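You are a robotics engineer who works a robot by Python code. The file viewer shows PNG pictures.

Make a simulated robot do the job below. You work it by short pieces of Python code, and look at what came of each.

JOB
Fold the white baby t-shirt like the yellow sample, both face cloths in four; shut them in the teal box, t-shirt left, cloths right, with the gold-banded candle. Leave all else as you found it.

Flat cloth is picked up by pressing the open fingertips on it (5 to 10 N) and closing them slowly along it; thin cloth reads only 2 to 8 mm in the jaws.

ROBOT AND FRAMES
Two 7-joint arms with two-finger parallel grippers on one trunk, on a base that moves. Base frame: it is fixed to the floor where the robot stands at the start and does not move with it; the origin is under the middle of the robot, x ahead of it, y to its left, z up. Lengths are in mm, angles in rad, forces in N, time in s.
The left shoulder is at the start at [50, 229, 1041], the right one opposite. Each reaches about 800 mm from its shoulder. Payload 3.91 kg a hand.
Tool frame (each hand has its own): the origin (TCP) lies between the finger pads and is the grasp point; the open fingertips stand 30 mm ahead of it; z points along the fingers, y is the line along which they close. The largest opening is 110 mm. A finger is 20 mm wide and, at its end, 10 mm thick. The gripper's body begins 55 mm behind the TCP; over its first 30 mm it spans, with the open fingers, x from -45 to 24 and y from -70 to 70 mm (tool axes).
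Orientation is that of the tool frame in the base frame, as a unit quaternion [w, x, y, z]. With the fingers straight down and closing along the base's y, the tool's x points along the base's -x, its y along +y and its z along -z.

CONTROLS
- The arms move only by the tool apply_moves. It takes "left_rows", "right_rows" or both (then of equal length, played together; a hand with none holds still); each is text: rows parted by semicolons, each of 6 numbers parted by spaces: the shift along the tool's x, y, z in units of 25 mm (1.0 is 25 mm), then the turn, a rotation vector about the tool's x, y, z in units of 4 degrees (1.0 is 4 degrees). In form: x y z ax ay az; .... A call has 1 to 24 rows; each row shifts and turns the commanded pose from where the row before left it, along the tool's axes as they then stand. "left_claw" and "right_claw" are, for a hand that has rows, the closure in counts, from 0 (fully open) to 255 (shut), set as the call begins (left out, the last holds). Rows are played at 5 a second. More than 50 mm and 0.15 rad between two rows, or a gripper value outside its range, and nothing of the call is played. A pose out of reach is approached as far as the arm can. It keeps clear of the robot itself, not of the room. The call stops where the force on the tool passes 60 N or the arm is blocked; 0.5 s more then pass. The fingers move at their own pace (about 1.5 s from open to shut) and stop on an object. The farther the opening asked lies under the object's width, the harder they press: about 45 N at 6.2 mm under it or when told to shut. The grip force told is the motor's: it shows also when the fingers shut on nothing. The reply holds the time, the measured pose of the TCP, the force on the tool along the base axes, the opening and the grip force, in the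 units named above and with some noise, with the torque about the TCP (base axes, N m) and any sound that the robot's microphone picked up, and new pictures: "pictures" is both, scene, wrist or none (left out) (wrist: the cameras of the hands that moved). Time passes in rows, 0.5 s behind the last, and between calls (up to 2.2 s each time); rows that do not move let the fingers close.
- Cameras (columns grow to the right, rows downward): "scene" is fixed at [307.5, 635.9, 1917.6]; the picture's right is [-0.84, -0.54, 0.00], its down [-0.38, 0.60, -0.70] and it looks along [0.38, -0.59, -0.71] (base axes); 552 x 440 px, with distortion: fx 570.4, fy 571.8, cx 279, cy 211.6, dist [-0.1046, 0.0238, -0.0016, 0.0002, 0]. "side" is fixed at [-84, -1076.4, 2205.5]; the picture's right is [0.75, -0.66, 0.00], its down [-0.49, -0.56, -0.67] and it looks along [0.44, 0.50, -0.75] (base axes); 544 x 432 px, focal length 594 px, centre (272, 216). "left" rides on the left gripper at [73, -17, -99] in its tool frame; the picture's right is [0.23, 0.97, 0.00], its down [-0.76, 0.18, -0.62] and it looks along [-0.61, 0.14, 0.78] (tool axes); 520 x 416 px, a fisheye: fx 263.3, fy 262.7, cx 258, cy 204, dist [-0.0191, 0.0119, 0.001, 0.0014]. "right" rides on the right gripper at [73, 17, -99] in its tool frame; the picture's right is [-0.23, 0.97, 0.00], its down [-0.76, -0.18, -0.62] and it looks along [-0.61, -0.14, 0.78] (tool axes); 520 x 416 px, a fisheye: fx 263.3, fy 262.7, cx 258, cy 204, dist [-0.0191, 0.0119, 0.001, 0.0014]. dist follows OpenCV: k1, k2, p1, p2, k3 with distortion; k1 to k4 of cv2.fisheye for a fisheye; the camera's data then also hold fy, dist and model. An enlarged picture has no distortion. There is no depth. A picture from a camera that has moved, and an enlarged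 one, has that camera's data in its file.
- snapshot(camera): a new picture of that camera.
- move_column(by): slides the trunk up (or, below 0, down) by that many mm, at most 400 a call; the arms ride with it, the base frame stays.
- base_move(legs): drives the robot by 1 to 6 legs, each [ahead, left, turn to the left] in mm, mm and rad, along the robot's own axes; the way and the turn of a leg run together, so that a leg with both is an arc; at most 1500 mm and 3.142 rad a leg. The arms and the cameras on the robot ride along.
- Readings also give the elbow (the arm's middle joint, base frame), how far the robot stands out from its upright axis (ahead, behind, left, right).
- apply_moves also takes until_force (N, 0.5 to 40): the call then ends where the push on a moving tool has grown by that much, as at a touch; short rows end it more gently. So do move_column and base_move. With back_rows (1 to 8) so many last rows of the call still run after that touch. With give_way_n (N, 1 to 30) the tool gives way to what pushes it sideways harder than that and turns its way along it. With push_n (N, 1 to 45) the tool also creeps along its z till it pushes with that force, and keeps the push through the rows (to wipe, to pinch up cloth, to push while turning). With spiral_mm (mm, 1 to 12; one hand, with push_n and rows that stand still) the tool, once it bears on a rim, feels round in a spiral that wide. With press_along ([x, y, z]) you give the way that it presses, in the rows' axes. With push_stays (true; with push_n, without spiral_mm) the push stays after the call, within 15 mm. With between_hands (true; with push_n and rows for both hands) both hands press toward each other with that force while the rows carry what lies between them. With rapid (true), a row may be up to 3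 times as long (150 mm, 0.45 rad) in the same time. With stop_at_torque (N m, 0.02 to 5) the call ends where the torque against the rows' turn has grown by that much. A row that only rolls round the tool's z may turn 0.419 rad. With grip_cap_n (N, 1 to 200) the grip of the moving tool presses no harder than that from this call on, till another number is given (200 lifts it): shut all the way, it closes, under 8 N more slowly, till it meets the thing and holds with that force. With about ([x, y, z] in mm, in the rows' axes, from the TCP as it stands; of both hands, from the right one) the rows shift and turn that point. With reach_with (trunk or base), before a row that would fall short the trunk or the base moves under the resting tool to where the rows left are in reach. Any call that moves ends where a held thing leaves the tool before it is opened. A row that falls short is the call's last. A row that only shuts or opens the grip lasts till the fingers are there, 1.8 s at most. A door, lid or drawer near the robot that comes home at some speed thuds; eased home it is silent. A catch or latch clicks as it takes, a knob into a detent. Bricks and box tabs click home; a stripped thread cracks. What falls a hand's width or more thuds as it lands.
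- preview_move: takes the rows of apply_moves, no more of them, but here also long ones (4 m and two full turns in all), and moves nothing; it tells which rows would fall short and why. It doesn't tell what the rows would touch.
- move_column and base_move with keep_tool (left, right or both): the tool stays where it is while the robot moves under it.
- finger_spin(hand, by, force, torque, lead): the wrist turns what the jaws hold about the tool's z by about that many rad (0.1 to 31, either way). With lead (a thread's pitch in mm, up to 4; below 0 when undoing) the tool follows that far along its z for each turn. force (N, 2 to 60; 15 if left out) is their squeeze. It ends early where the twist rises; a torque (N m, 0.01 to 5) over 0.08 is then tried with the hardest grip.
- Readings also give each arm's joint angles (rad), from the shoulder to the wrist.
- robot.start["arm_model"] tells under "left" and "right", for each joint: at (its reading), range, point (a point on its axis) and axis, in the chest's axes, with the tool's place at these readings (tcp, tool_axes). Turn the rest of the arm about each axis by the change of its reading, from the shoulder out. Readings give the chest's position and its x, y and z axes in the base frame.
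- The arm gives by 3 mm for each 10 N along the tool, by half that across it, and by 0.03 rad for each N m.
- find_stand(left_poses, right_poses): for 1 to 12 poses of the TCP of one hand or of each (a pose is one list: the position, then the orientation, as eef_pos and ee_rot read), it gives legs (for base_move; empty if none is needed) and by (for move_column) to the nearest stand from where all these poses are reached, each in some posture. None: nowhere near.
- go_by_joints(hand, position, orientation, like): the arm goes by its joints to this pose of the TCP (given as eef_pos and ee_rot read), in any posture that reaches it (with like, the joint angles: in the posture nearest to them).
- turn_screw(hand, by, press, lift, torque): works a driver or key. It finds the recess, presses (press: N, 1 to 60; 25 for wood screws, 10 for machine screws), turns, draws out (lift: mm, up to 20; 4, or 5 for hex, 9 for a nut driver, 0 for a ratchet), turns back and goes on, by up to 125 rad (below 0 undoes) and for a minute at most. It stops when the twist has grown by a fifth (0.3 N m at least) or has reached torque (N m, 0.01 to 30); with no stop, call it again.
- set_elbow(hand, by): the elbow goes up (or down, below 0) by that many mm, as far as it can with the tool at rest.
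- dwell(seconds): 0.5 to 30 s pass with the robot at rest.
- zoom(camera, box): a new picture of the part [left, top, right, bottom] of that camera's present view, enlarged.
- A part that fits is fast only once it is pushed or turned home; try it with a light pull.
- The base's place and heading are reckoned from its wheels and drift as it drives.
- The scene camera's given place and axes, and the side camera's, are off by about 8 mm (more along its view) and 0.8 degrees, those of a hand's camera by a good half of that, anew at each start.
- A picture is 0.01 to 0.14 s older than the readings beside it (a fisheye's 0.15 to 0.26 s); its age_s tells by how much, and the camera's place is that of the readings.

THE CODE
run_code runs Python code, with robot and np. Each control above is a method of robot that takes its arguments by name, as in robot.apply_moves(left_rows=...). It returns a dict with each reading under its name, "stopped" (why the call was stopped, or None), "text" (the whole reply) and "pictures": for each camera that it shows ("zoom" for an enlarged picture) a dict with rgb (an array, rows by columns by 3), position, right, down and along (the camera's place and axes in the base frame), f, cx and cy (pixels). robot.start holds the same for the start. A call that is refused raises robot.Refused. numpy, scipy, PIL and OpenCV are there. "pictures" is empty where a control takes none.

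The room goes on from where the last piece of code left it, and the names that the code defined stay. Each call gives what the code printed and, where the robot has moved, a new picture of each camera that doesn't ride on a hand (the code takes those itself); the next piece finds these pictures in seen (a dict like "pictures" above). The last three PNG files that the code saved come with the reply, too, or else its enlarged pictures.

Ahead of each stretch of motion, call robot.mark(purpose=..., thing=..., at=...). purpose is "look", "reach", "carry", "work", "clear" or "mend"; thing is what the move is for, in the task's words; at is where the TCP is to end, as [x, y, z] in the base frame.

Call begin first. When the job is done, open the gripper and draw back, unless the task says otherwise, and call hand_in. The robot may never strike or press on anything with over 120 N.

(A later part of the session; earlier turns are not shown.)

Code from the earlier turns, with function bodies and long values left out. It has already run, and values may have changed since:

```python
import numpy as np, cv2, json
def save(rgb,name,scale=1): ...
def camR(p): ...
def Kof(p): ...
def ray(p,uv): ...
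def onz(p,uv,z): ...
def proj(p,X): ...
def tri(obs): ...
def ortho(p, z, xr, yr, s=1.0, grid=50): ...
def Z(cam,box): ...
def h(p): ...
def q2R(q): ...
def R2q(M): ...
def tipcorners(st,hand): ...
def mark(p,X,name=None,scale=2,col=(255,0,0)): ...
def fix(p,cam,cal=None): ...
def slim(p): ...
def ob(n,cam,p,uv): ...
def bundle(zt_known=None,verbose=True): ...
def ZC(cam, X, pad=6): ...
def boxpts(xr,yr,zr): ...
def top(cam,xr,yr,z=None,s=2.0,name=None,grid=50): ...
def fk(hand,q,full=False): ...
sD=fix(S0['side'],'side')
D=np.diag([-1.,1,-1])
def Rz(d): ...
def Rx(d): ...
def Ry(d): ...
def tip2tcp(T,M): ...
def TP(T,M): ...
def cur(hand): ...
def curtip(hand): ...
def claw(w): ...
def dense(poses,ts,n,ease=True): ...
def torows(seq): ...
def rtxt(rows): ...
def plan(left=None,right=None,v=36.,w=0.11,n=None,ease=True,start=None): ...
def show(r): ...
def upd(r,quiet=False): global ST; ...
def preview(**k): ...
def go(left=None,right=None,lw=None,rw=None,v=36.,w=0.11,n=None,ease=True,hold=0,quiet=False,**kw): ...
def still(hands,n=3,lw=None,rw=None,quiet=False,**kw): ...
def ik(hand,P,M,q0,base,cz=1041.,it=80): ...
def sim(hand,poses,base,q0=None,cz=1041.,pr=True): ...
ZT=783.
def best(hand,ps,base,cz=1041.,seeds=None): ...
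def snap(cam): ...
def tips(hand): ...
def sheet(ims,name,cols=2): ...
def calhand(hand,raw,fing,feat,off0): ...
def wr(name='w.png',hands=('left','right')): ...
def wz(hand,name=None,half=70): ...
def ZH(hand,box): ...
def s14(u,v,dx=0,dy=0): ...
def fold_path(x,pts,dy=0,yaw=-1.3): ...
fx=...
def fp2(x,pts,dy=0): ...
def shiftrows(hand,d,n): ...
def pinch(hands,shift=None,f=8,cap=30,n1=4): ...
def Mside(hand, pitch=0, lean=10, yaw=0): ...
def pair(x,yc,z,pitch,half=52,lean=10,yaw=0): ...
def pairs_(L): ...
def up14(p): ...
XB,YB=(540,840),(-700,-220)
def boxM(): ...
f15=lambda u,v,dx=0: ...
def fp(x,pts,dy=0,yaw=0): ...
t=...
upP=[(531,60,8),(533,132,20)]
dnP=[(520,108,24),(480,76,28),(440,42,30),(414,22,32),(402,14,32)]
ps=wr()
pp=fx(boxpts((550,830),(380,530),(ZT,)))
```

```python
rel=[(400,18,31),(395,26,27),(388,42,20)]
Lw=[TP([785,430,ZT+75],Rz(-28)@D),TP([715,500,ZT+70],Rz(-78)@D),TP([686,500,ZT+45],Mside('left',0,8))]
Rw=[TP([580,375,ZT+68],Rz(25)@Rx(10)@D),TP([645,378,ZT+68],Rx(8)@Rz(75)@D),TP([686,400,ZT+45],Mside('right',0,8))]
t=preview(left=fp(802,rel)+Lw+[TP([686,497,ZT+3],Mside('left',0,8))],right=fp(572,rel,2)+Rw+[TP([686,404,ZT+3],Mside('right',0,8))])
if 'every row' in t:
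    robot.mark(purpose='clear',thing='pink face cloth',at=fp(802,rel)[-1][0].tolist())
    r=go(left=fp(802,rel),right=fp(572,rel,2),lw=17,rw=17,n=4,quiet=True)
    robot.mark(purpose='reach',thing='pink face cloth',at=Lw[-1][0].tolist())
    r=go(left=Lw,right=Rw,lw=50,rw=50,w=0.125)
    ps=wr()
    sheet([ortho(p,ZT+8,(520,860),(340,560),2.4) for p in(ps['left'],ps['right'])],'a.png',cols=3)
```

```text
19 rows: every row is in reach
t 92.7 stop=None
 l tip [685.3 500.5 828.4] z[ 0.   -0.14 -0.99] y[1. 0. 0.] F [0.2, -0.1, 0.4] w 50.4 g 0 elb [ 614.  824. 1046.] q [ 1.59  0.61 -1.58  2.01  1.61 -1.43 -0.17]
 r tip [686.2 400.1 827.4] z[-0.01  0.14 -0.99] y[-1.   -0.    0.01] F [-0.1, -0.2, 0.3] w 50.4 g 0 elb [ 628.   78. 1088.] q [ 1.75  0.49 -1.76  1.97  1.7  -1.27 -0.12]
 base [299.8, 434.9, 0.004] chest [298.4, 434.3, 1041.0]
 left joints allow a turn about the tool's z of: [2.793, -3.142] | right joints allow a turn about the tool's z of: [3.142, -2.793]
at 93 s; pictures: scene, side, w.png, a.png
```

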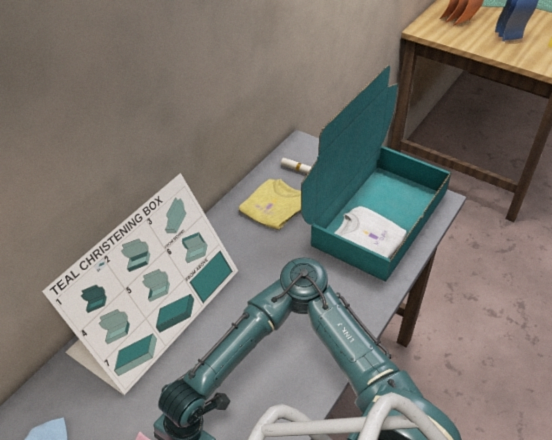

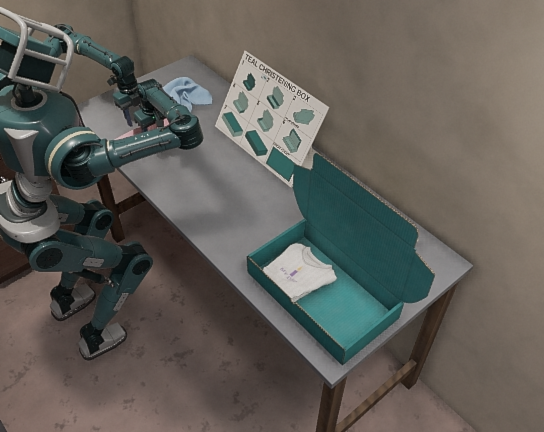

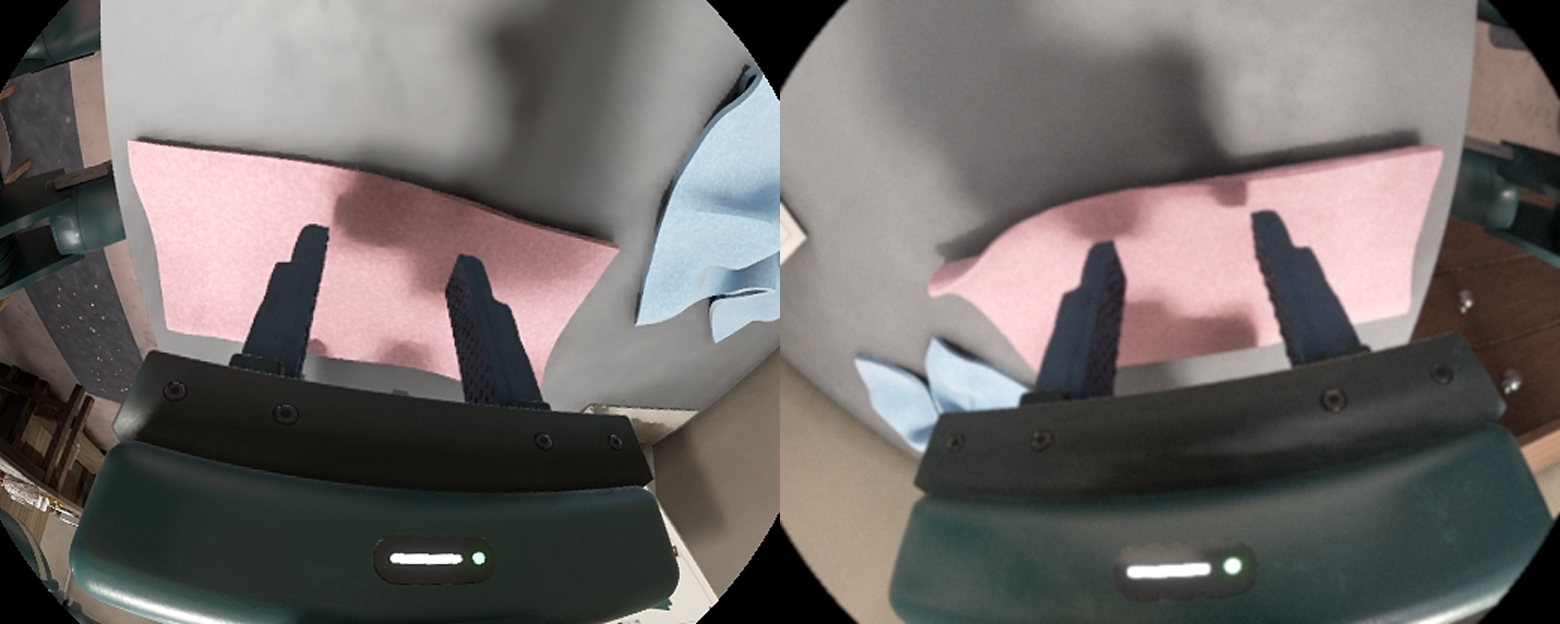

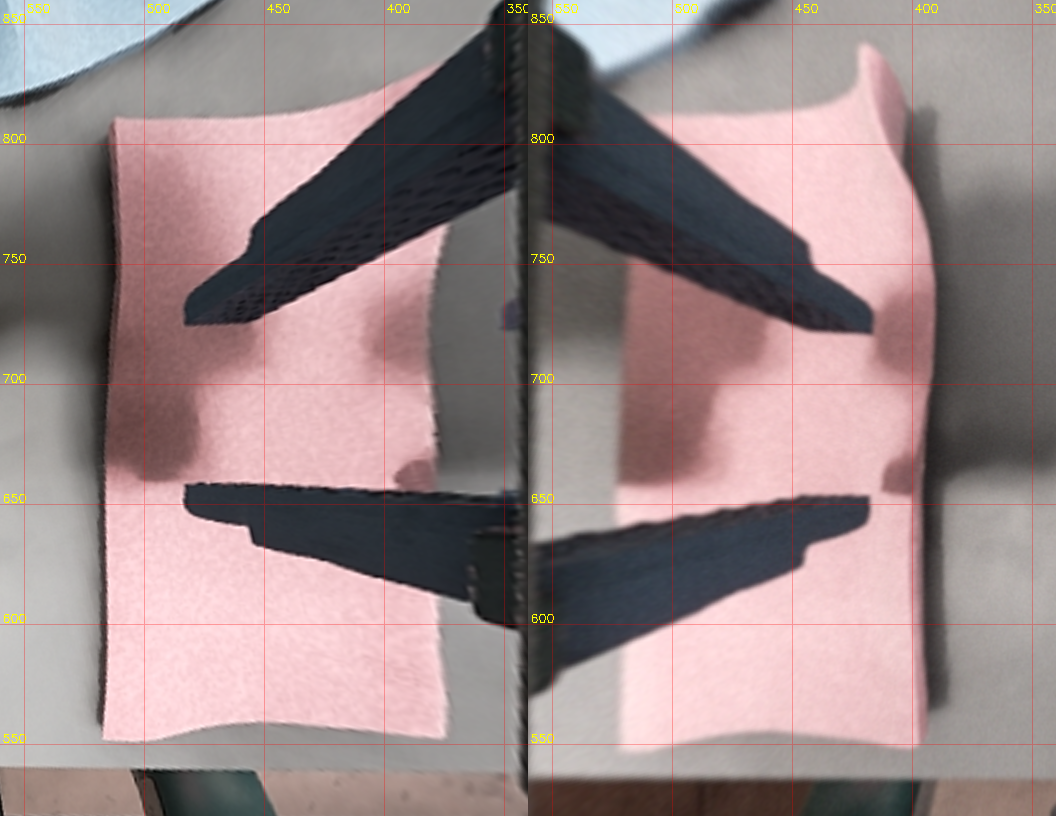

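```python
def ony(p,uv,y):
    d=ray(p,uv)[0];o=p['position']; return o+d*(y-o[1])/d[1]
print('knee',ony(sD,(152,262),325),ony(sD,(152,262),290))
robot.mark(purpose='reach',thing='pink face cloth',at=[685,503,ZT+33])
r=go(left=[TP([685,500,ZT+15],Mside('left',0,8))],right=[TP([685,405,ZT+16],Mside('right',0,8))],v=20,quiet=True)
robot.mark(purpose='work',thing='pink face cloth',at=[685,503,ZT+33])
r=pinch(['left','right'],None,f=9)
ps=wr(); sheet([cv2.resize(wz(hd)['rgb'],None,fx=1.5,fy=1.5) for hd in('left','right')],'z.png')
```

```text
knee [545.4771279  325.         291.03353355] [529.75803658 290.         338.76648622]
touch [([685.6, 498.8, 788.6], [-0.3, 1.5, 7.1]), ([684.7, 405.8, 789.5], [-0.2, -2.0, 7.5])]
t 98.1 stop=None
 l tip [686.4 497.  789.2] z[ 0.   -0.15 -0.99] y[ 1. -0.  0.] F [0.1, -0.7, 9.7] w 10.0 g 27 elb [ 616.  821. 1025.] q [ 1.51  0.6  -1.62  1.99  1.52 -1.37 -0.18]
 r tip [685.1 407.4 789.3] z[ 0.01  0.14 -0.99] y[-1.   -0.   -0.01] F [0.8, -0.6, 10.2] w 5.6 g 27 elb [ 634.   86. 1067.] q [ 1.68  0.46 -1.81  1.96  1.59 -1.22 -0.08]
 base [299.8, 434.9, 0.004] chest [297.6, 434.4, 1040.7]
 left joints allow a turn about the tool's z of: [2.793, -3.142] | right joints allow a turn about the tool's z of: [3.491, -2.793]
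at 98 s; pictures: scene, side, w.png, z.png
```

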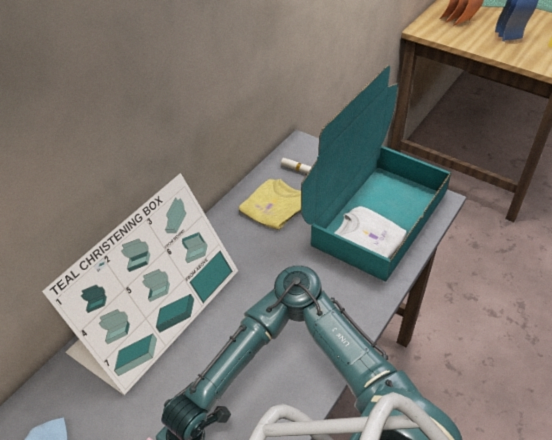

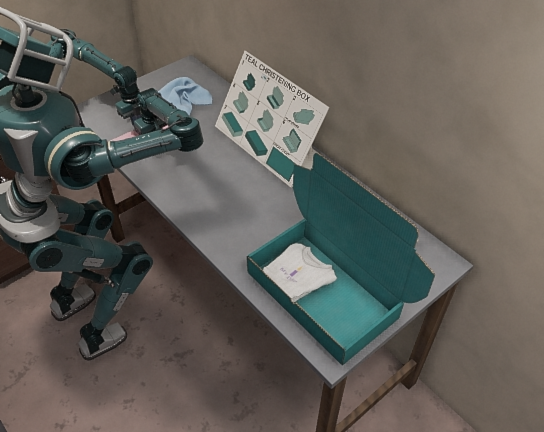

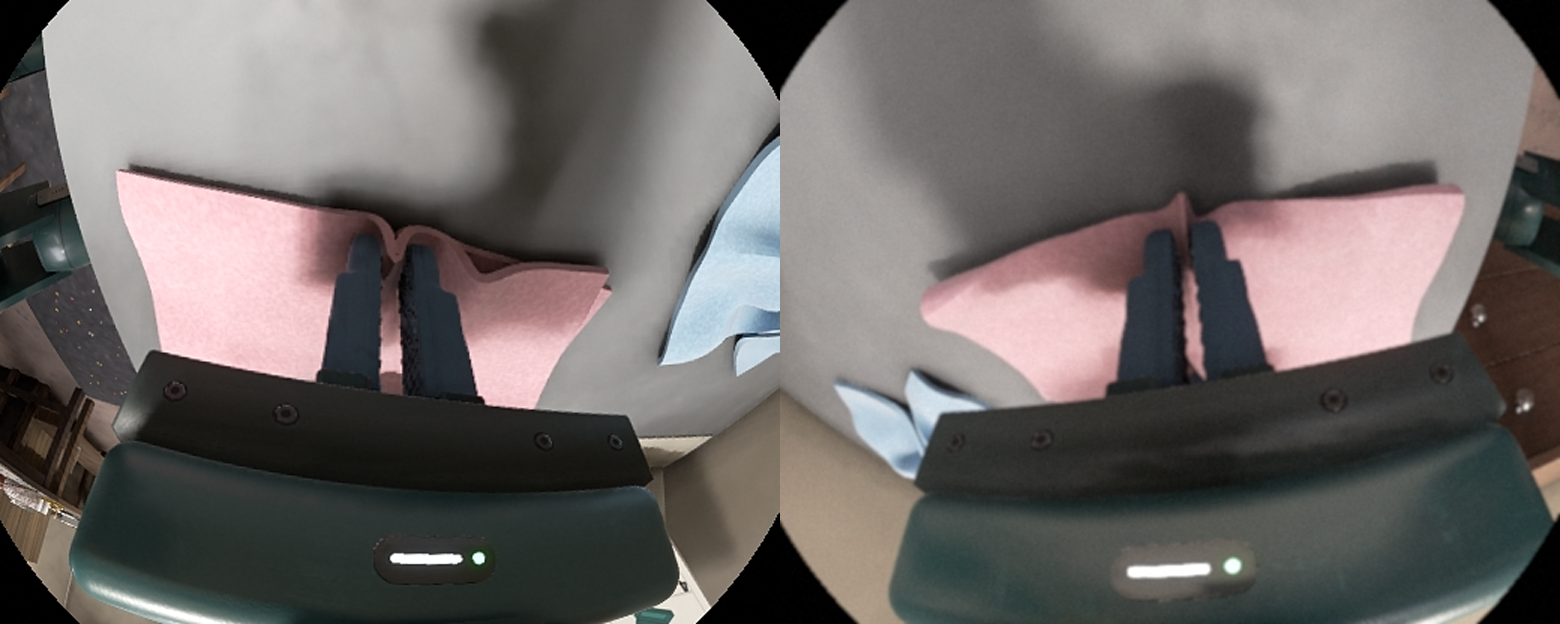

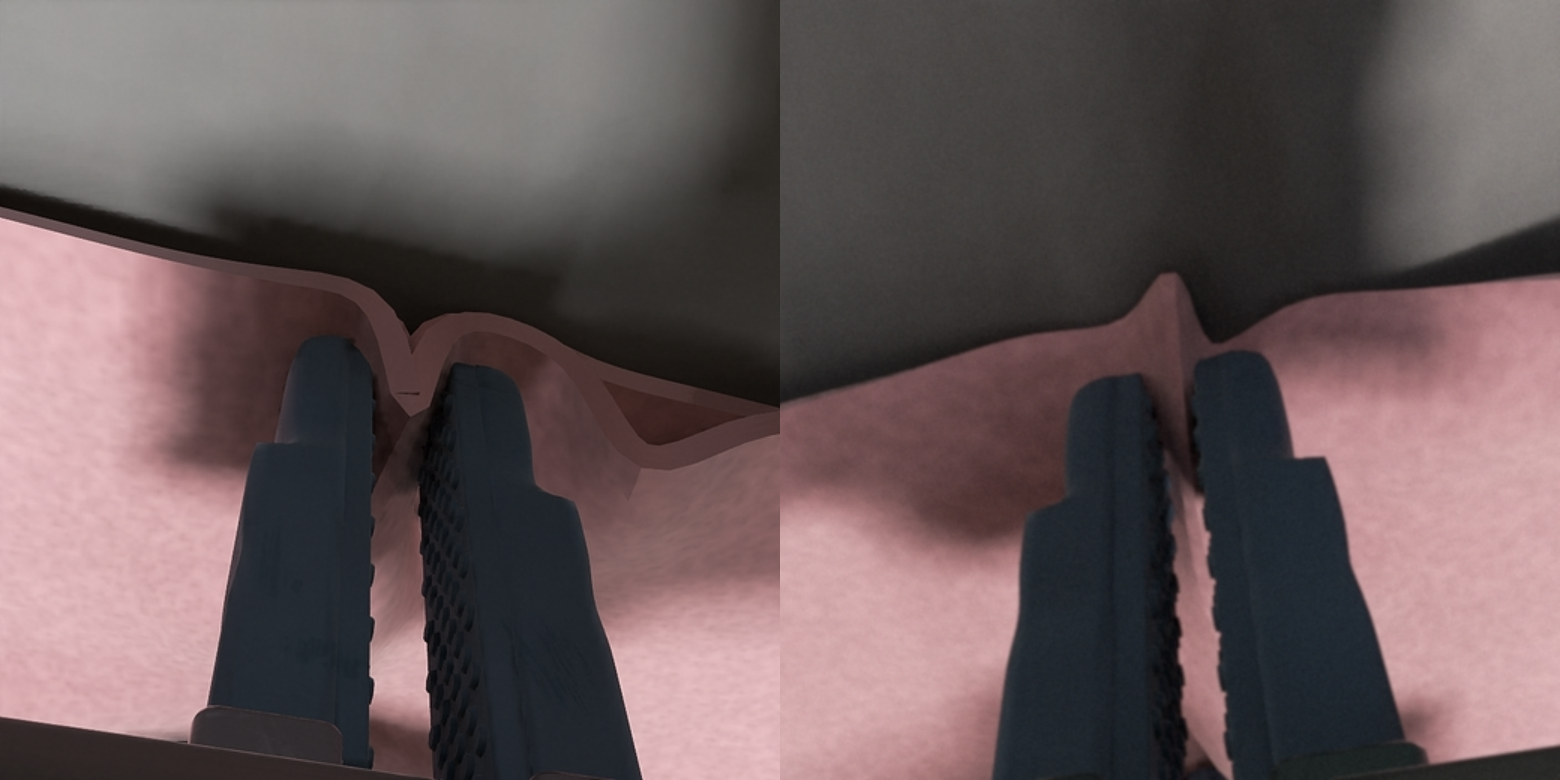

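```python
W=pairs_([(686,452,70,3,45.5,8),(688,450,140,12,45.5,8),(700,420,190,22,45.5,8),(712,378,212,26,45.5,8)])
t=preview(**W)
if 'every row' in t:
    robot.mark(purpose='carry',thing='pink face cloth',at=W['left'][-1][0].tolist())
    r=go(**W,v=22)
    ps=wr(); pp=fx(boxpts((660,770),(290,470),(ZT+80,ZT+220)))
    sheet([up14(ZH('left',[140,35,320,215])),up14(ZH('right',[215,25,395,205]))],'a.png')
```

```text
7 rows: every row is in reach
t 100.8 stop=None
 l tip [711.7 422.6 990.4] z[ 0.43 -0.14 -0.89] y[ 0.9  -0.01  0.44] F [-0.2, -0.9, -0.5] w 8.0 g 26 elb [ 628.  750. 1145.] q [ 1.92  0.35 -1.42  1.97  1.52 -1.58  0.03]
 r tip [713.6 332.6 991.1] z[ 0.43  0.13 -0.89] y[-0.9   0.   -0.43] F [-0.8, 1.2, 0.1] w 4.4 g 26 elb [ 559.    9. 1158.] q [ 2.08  0.75 -1.58  2.18  1.65 -1.44 -0.13]
 base [299.8, 435.0, 0.004] chest [298.7, 434.6, 1040.5]
 left joints allow a turn about the tool's z of: [2.967, -2.967] | right joints allow a turn about the tool's z of: [3.142, -2.793]
at 102 s; pictures: scene, side, w.png, z.png, a.png
```

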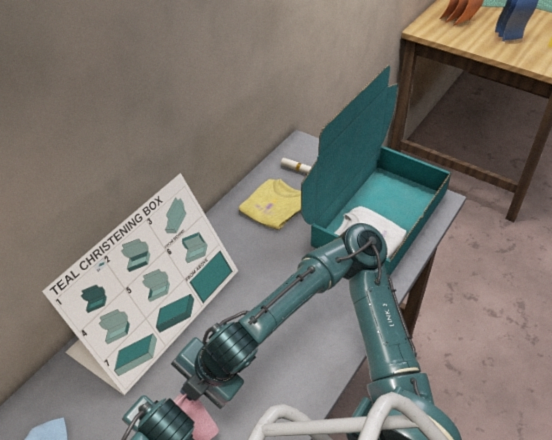

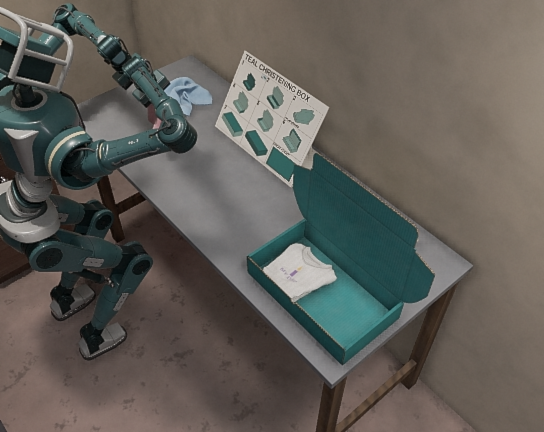

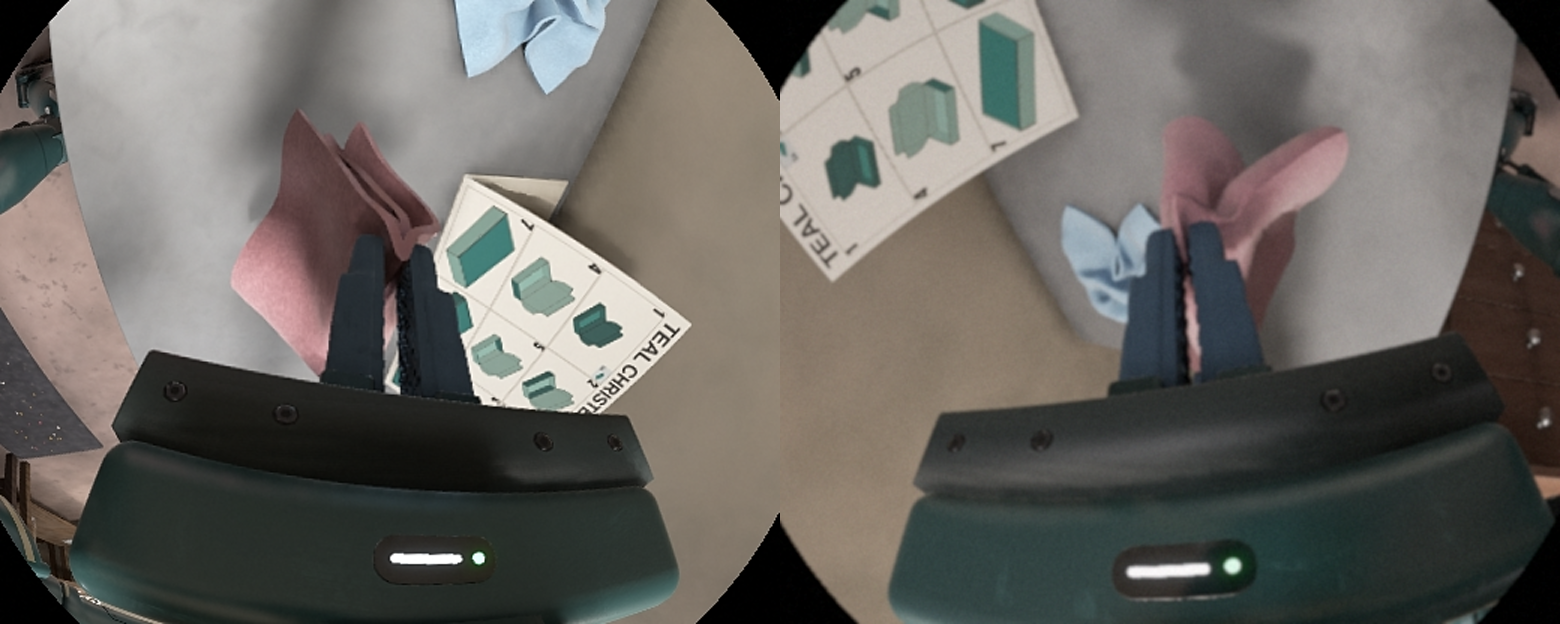

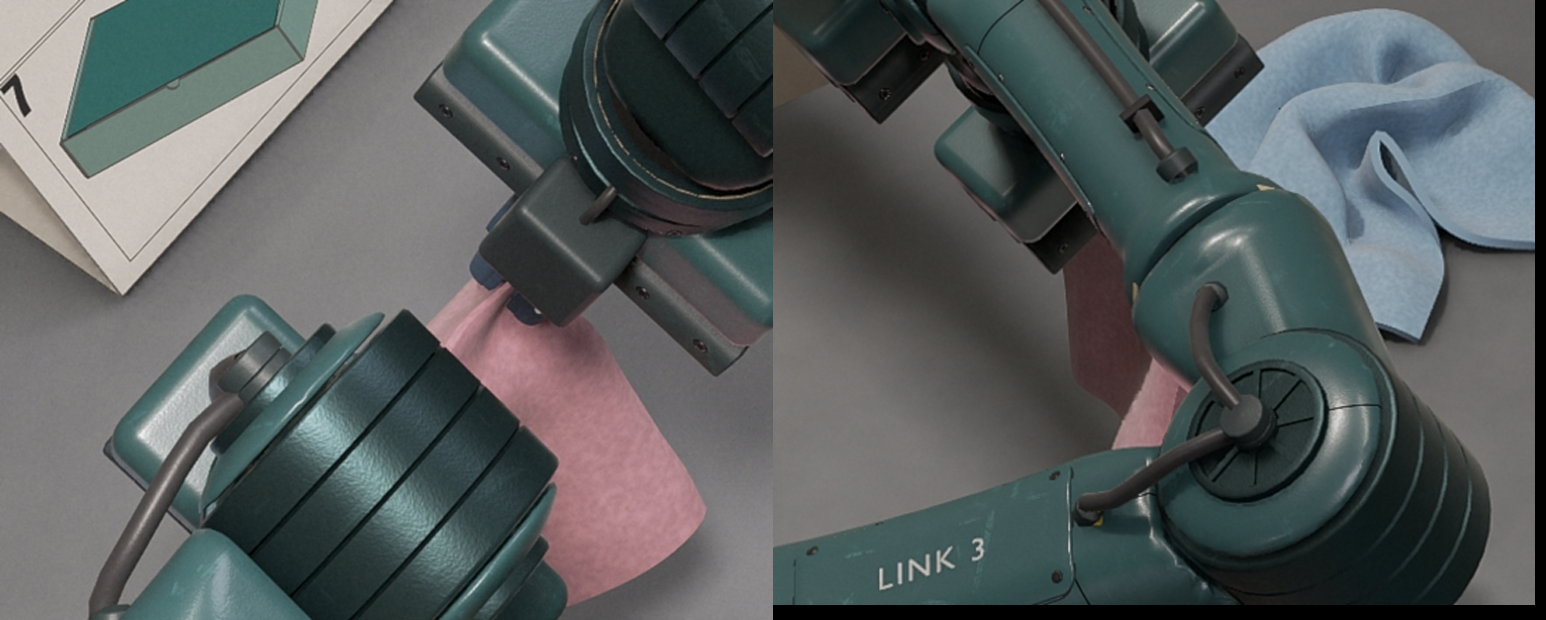

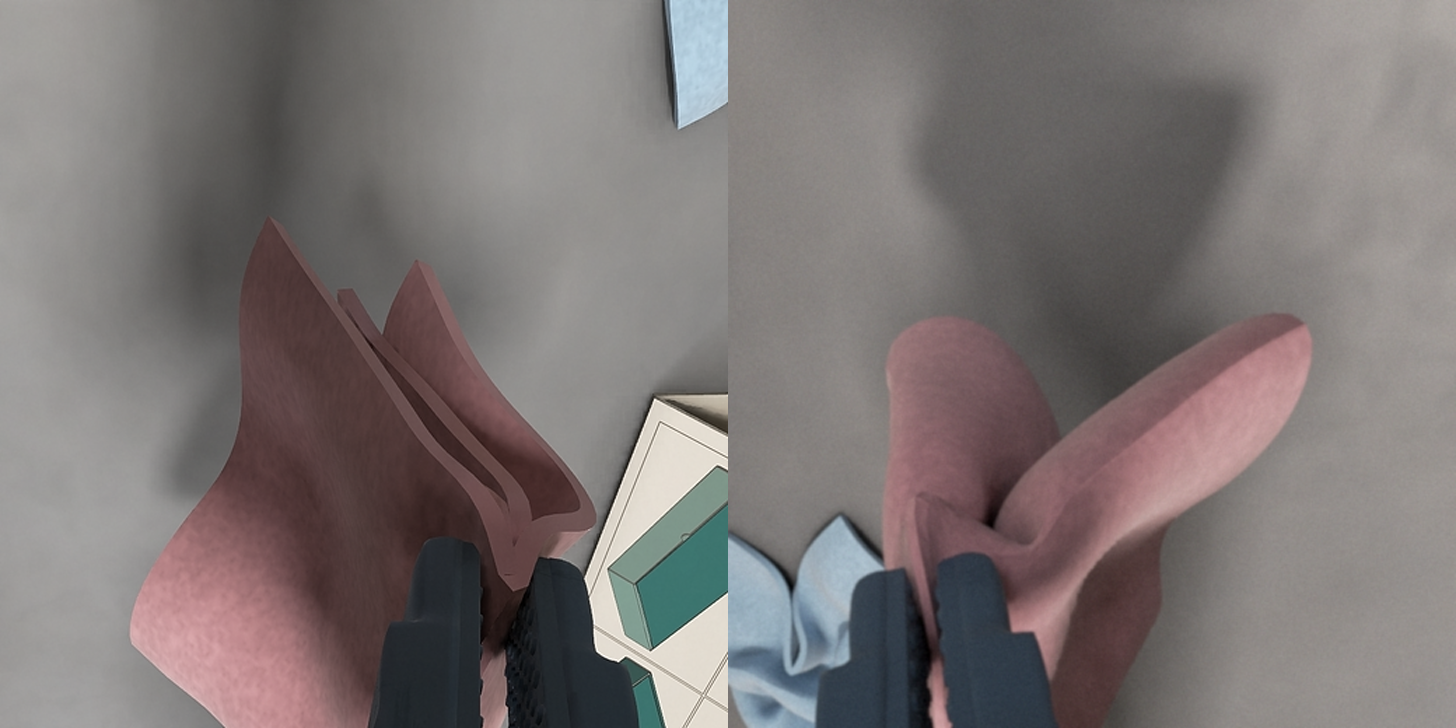

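```python
pLz=ZH('left',[140,35,320,215]); pRz=ZH('right',[215,25,395,205])
print('near right corner',tri([(pRz,s14(1305,322,728)),(pp[0],s14(706,512))]), tri([(pLz,s14(132,635)),(pp[0],s14(706,512))]), tri([(pLz,s14(132,635)),(pRz,s14(1305,322,728))]))
pcs=ZC('side',boxpts((660,770),(290,470),(ZT+80,ZT+160)),0)
for L_ in (90,105,115):
    print(L_,'left corners',np.round(onz(pLz,[s14(270,217),s14(345,290),s14(420,262)],990-L_)).tolist(),'far right',np.round(onz(pRz,s14(950,320,728),990-L_)))
print(tri([(pLz,s14(270,217)),(pp[1],s14(1078,385,773))]))
sheet([up14(pLz),up14(pRz)],'a.png')
```

```text
near right corner (array([655.92111676, 324.81711816, 901.3902663 ]), [0.7, 0.7]) (array([659.11357217, 320.28241172, 884.81974242]), [1.9, 1.9]) (array([656.85307192, 328.99513653, 892.3859438 ]), [0.1, 0.1])
90 left corners [[693.0, 451.0, 900.0], [710.0, 437.0, 900.0], [728.0, 444.0, 900.0]] far right [738. 319. 900.]
105 left corners [[696.0, 446.0, 885.0], [716.0, 431.0, 885.0], [734.0, 438.0, 885.0]] far right [745. 325. 885.]
115 left corners [[699.0, 443.0, 875.0], [719.0, 426.0, 875.0], [739.0, 435.0, 875.0]] far right [749. 329. 875.]
(array([703.10693366, 437.38141346, 860.15565637]), [0.2, 0.2])
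at 102 s; pictures: a.png
```

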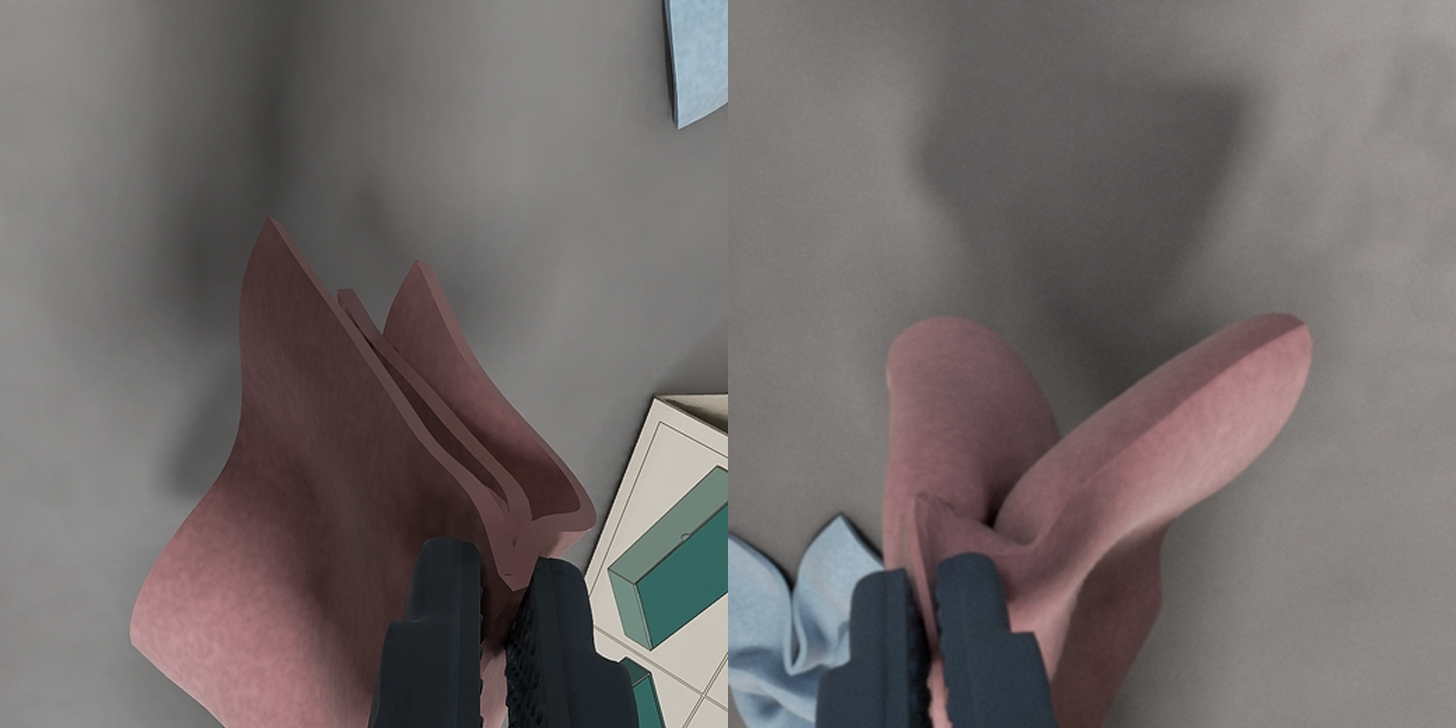

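```python
robot.mark(purpose='carry',thing='pink face cloth',at=[700,-495,1000])
r=upd(robot.base_move(legs=[[-42,-915,-0.004]]))
ps=wr()
sheet([ortho(p,861,XB,YB,1.6) for p in(ps['left'],ps['right'])],'a.png')
```

```text
t 110.1 stop=None
 l tip [ 671.4 -492.3  990.1] z[ 0.43 -0.13 -0.89] y[0.9  0.01 0.44] F [0.1, -1.7, 0.0] w 8.0 g 26 elb [ 584. -165. 1145.] q [ 1.92  0.35 -1.42  1.97  1.52 -1.58  0.03]
 r tip [ 674.6 -582.5  990.5] z[ 0.43  0.14 -0.89] y[-0.9  -0.01 -0.43] F [-0.5, 1.2, 0.0] w 4.4 g 26 elb [ 525. -908. 1158.] q [ 2.08  0.75 -1.58  2.18  1.65 -1.44 -0.13]
 base [256.9, -486.4, 0.011] chest [258.8, -486.2, 1040.3]
at 110 s; pictures: scene, side, w.png, a.png
```

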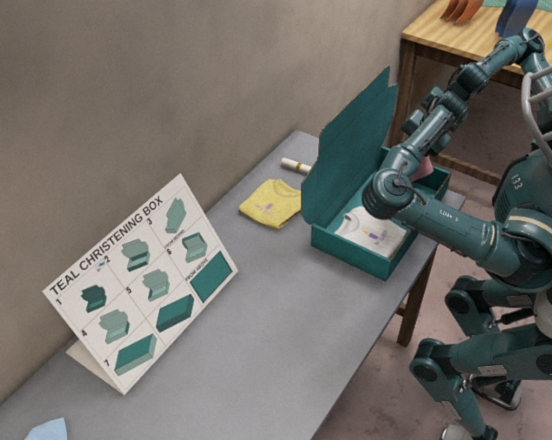

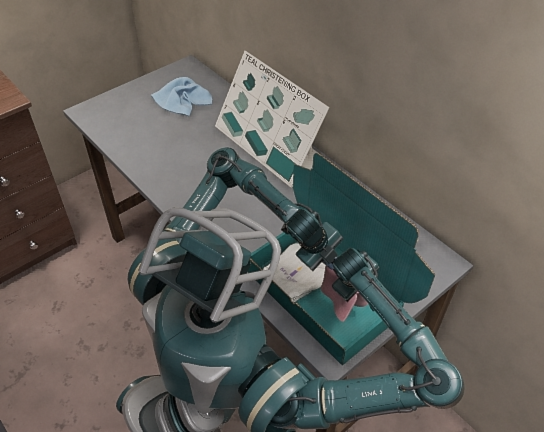

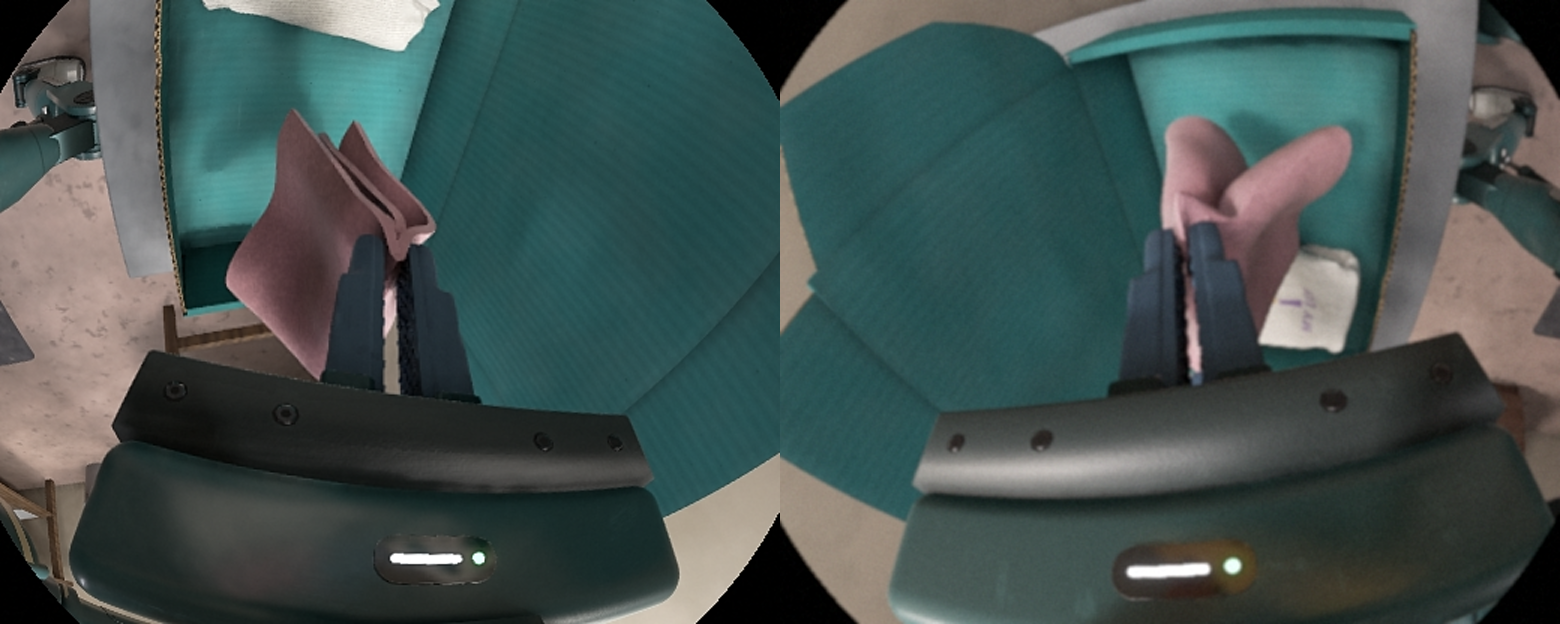

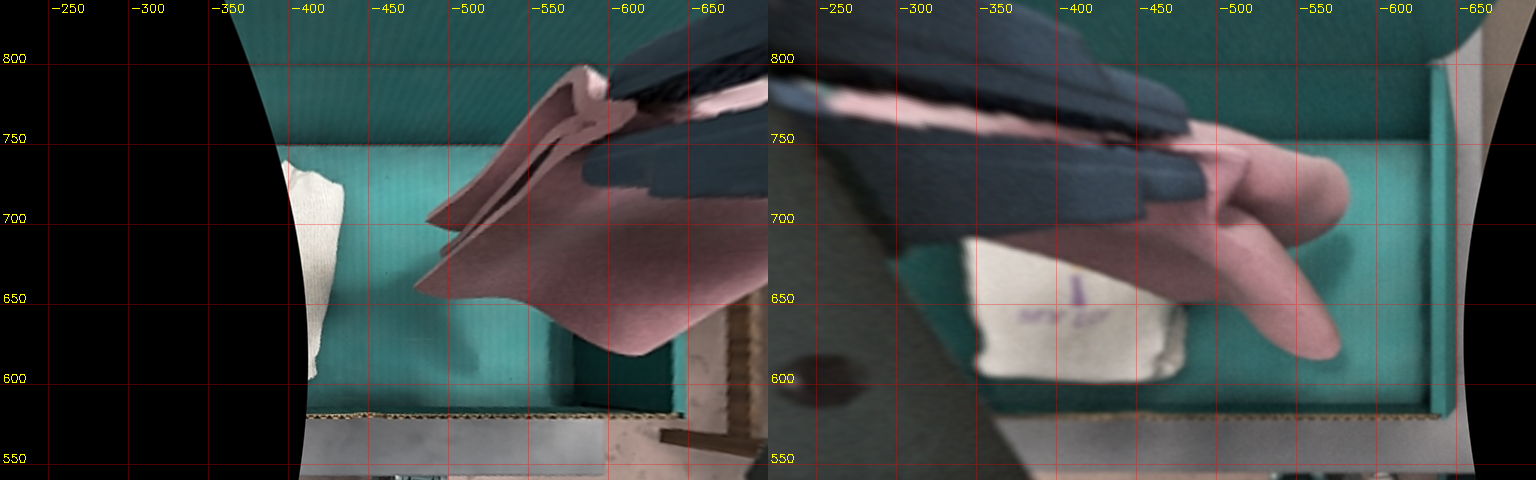

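```python
WO=dict(a=1.2,c=np.array([570.,-640,0]),d=np.array([12.,7,0]))
def w2o(X): return (np.array(X,float)-WO['c'])@Rz(WO['a']).T+WO['c']+WO['d']
_fix=fix
def fix(p,cam,cal=None):
    q=_fix(p,cam,cal)
    if cam in('scene','side'):
        q['position']=w2o(q['position'])
        for k in('right','down','along'): q[k]=Rz(WO['a'])@q[k]
    return q
YC=-541
Wd=pairs_([(x,YC,z,p,45,8) for x,z,p in[(725,180,42),(760,134,54)]])
W2=pairs_([(x,YC,z,p,45,8) for x,z,p in[(750,104,54),(715,84,50),(675,55,34),(645,28,18),(632,18,10)]])
t=preview(left=Wd['left']+W2['left'],right=Wd['right']+W2['right'])
if 'every row' in t:
    robot.mark(purpose='carry',thing='pink face cloth',at=W2['left'][-1][0].tolist())
    r=go(**Wd,v=20)
    ps=wr(); pp=fx(boxpts((600,800),(-620,-460),(ZT,ZT+120)))
```

```text
13 rows: every row is in reach
t 113.5 stop=None
 l tip [ 759.9 -496.6  916.8] z[ 0.8  -0.14 -0.59] y[0.59 0.   0.81] F [-0.3, -0.9, -0.3] w 7.6 g 24 elb [ 599. -169. 1096.] q [ 1.77  0.34 -1.74  2.06  0.73 -1.42  0.22]
 r tip [ 759.5 -585.8  916.9] z[ 0.8   0.14 -0.58] y[-0.59 -0.01 -0.81] F [-0.7, 1.6, -0.2] w 4.0 g 25 elb [ 546. -910. 1100.] q [ 1.84  0.76 -1.85  2.31  0.68 -1.28  0.14]
 base [257.0, -486.4, 0.011] chest [259.0, -486.0, 1040.7]
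 left joints allow a turn about the tool's z of: [4.014, -4.189] | right joints allow a turn about the tool's z of: [4.363, -3.665]
at 114 s; pictures: scene, side, w.png, z.png
```

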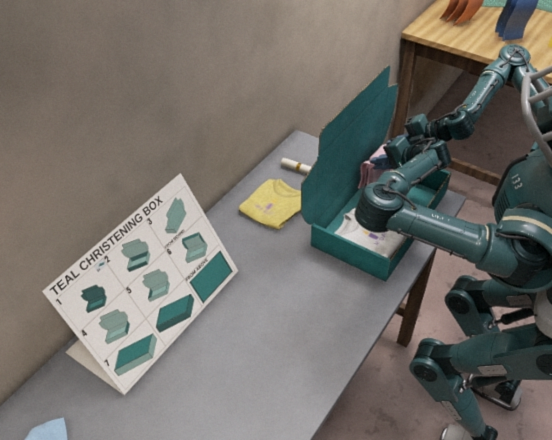

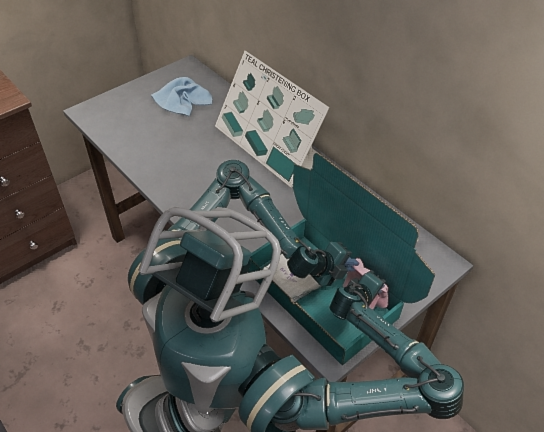

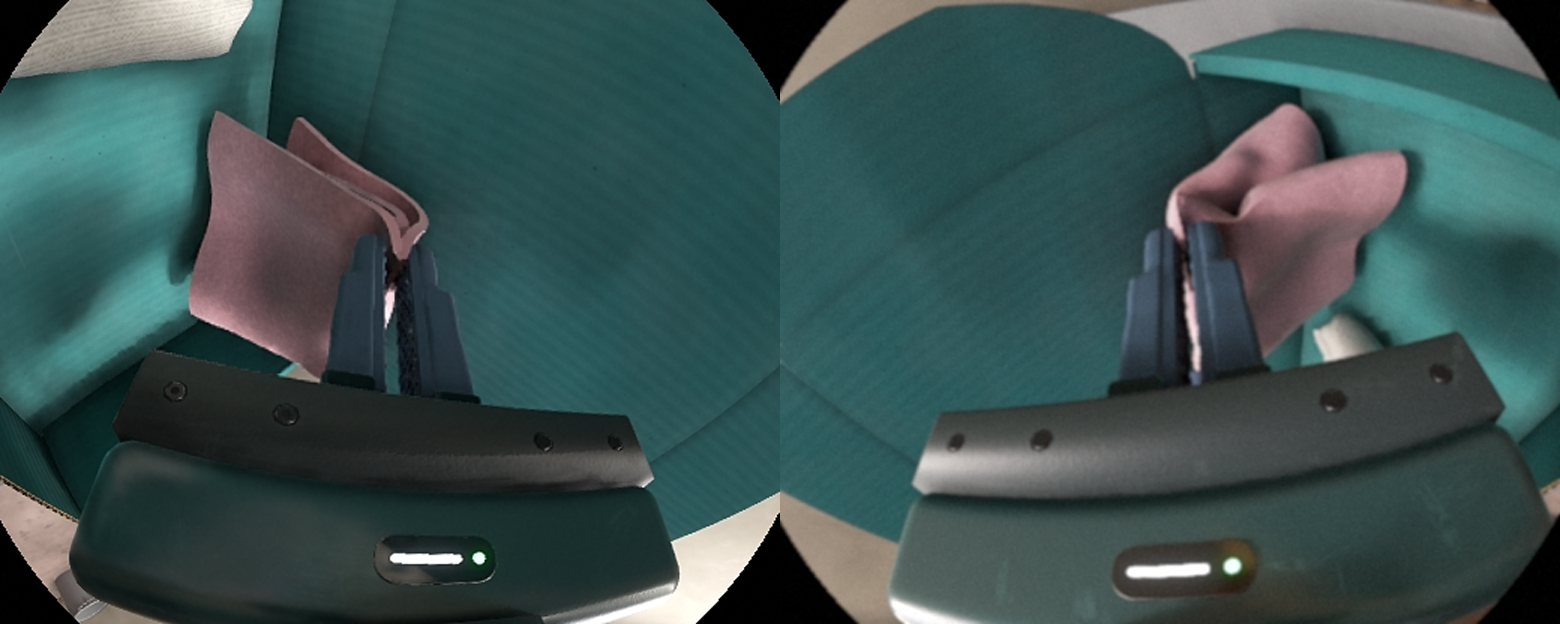

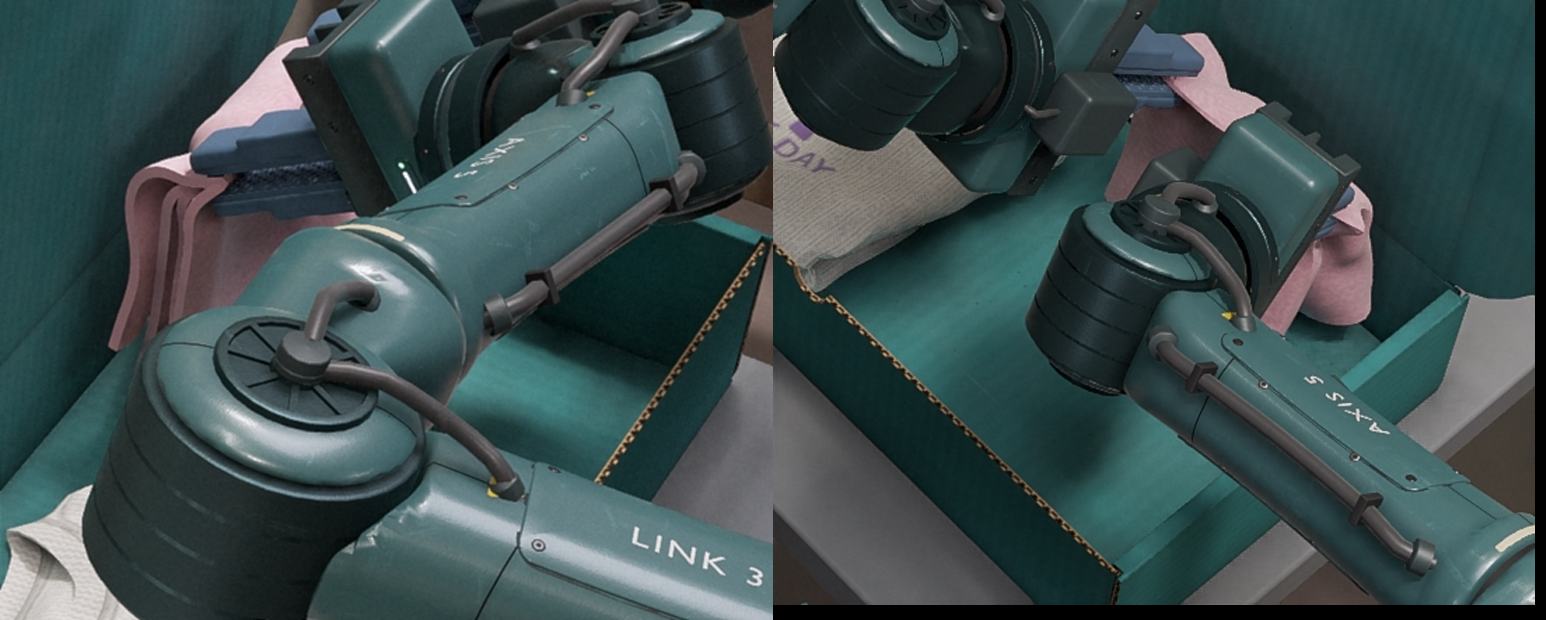

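```python
print('near right',tri([(ps['left'],f15(190,312)),(ps['right'],f15(1403,155,780))]))
print('near left',tri([(ps['left'],f15(216,111)),(ps['right'],f15(1355,285,780))]), np.round(onz(ps['left'],f15(216,111),812)))
print('far left',tri([(ps['left'],f15(299,118)),(pp[0],s14(112,348))]))
print('far right',tri([(ps['right'],f15(1290,104,780)),(pp[1],s14(1345,322,773))]))
```

```text
near right (array([ 721.32782348, -591.03948056,  811.06547017]), [0.6, 0.6])
near left (array([ 752.03387848, -473.58548901,  796.4497961 ]), [5.0, 5.0]) [ 749. -468.  812.]
far left (array([ 783.54343047, -471.88816223,  830.69554656]), [2.3, 2.3])
far right (array([ 757.82700926, -613.99479309,  846.84035776]), [3.7, 3.7])
at 114 s; pictures: none, as the robot has not moved
```

```python
W2=pairs_([(x,YC,z,p,45,8) for x,z,p in[(759,108,55),(735,99,55),(700,82,48),(665,56,33),(636,31,17),(621,21,10)]])
robot.mark(purpose='carry',thing='pink face cloth',at=W2['left'][-1][0].tolist())
r=go(**W2,v=13,w=0.08)
ps=wr(); CREG=boxpts((580,800),(-640,-440),(ZT,ZT+50)); pp=fx(CREG)
```

```text
t 117.7 stop=None
 l tip [ 622.4 -495.3  804.8] z[ 0.18 -0.14 -0.97] y[ 0.98 -0.    0.19] F [1.2, -2.3, 3.0] w 6.8 g 26 elb [ 603. -164. 1035.] q [ 1.56  0.35 -1.63  2.07  1.32 -1.41  0.14]
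 r tip [ 622.1 -584.5  805.2] z[ 0.18  0.14 -0.97] y[-0.98  0.01 -0.18] F [0.6, 1.8, 2.2] w 4.0 g 24 elb [ 551. -910. 1072.] q [ 1.73  0.76 -1.82  2.31  1.37 -1.24  0.02]
 base [257.0, -486.4, 0.011] chest [258.8, -486.1, 1039.6]
 left joints allow a turn about the tool's z of: [3.142, -3.142] | right joints allow a turn about the tool's z of: [2.967, -2.967]
at 118 s; pictures: scene, side, w.png, z.png
```

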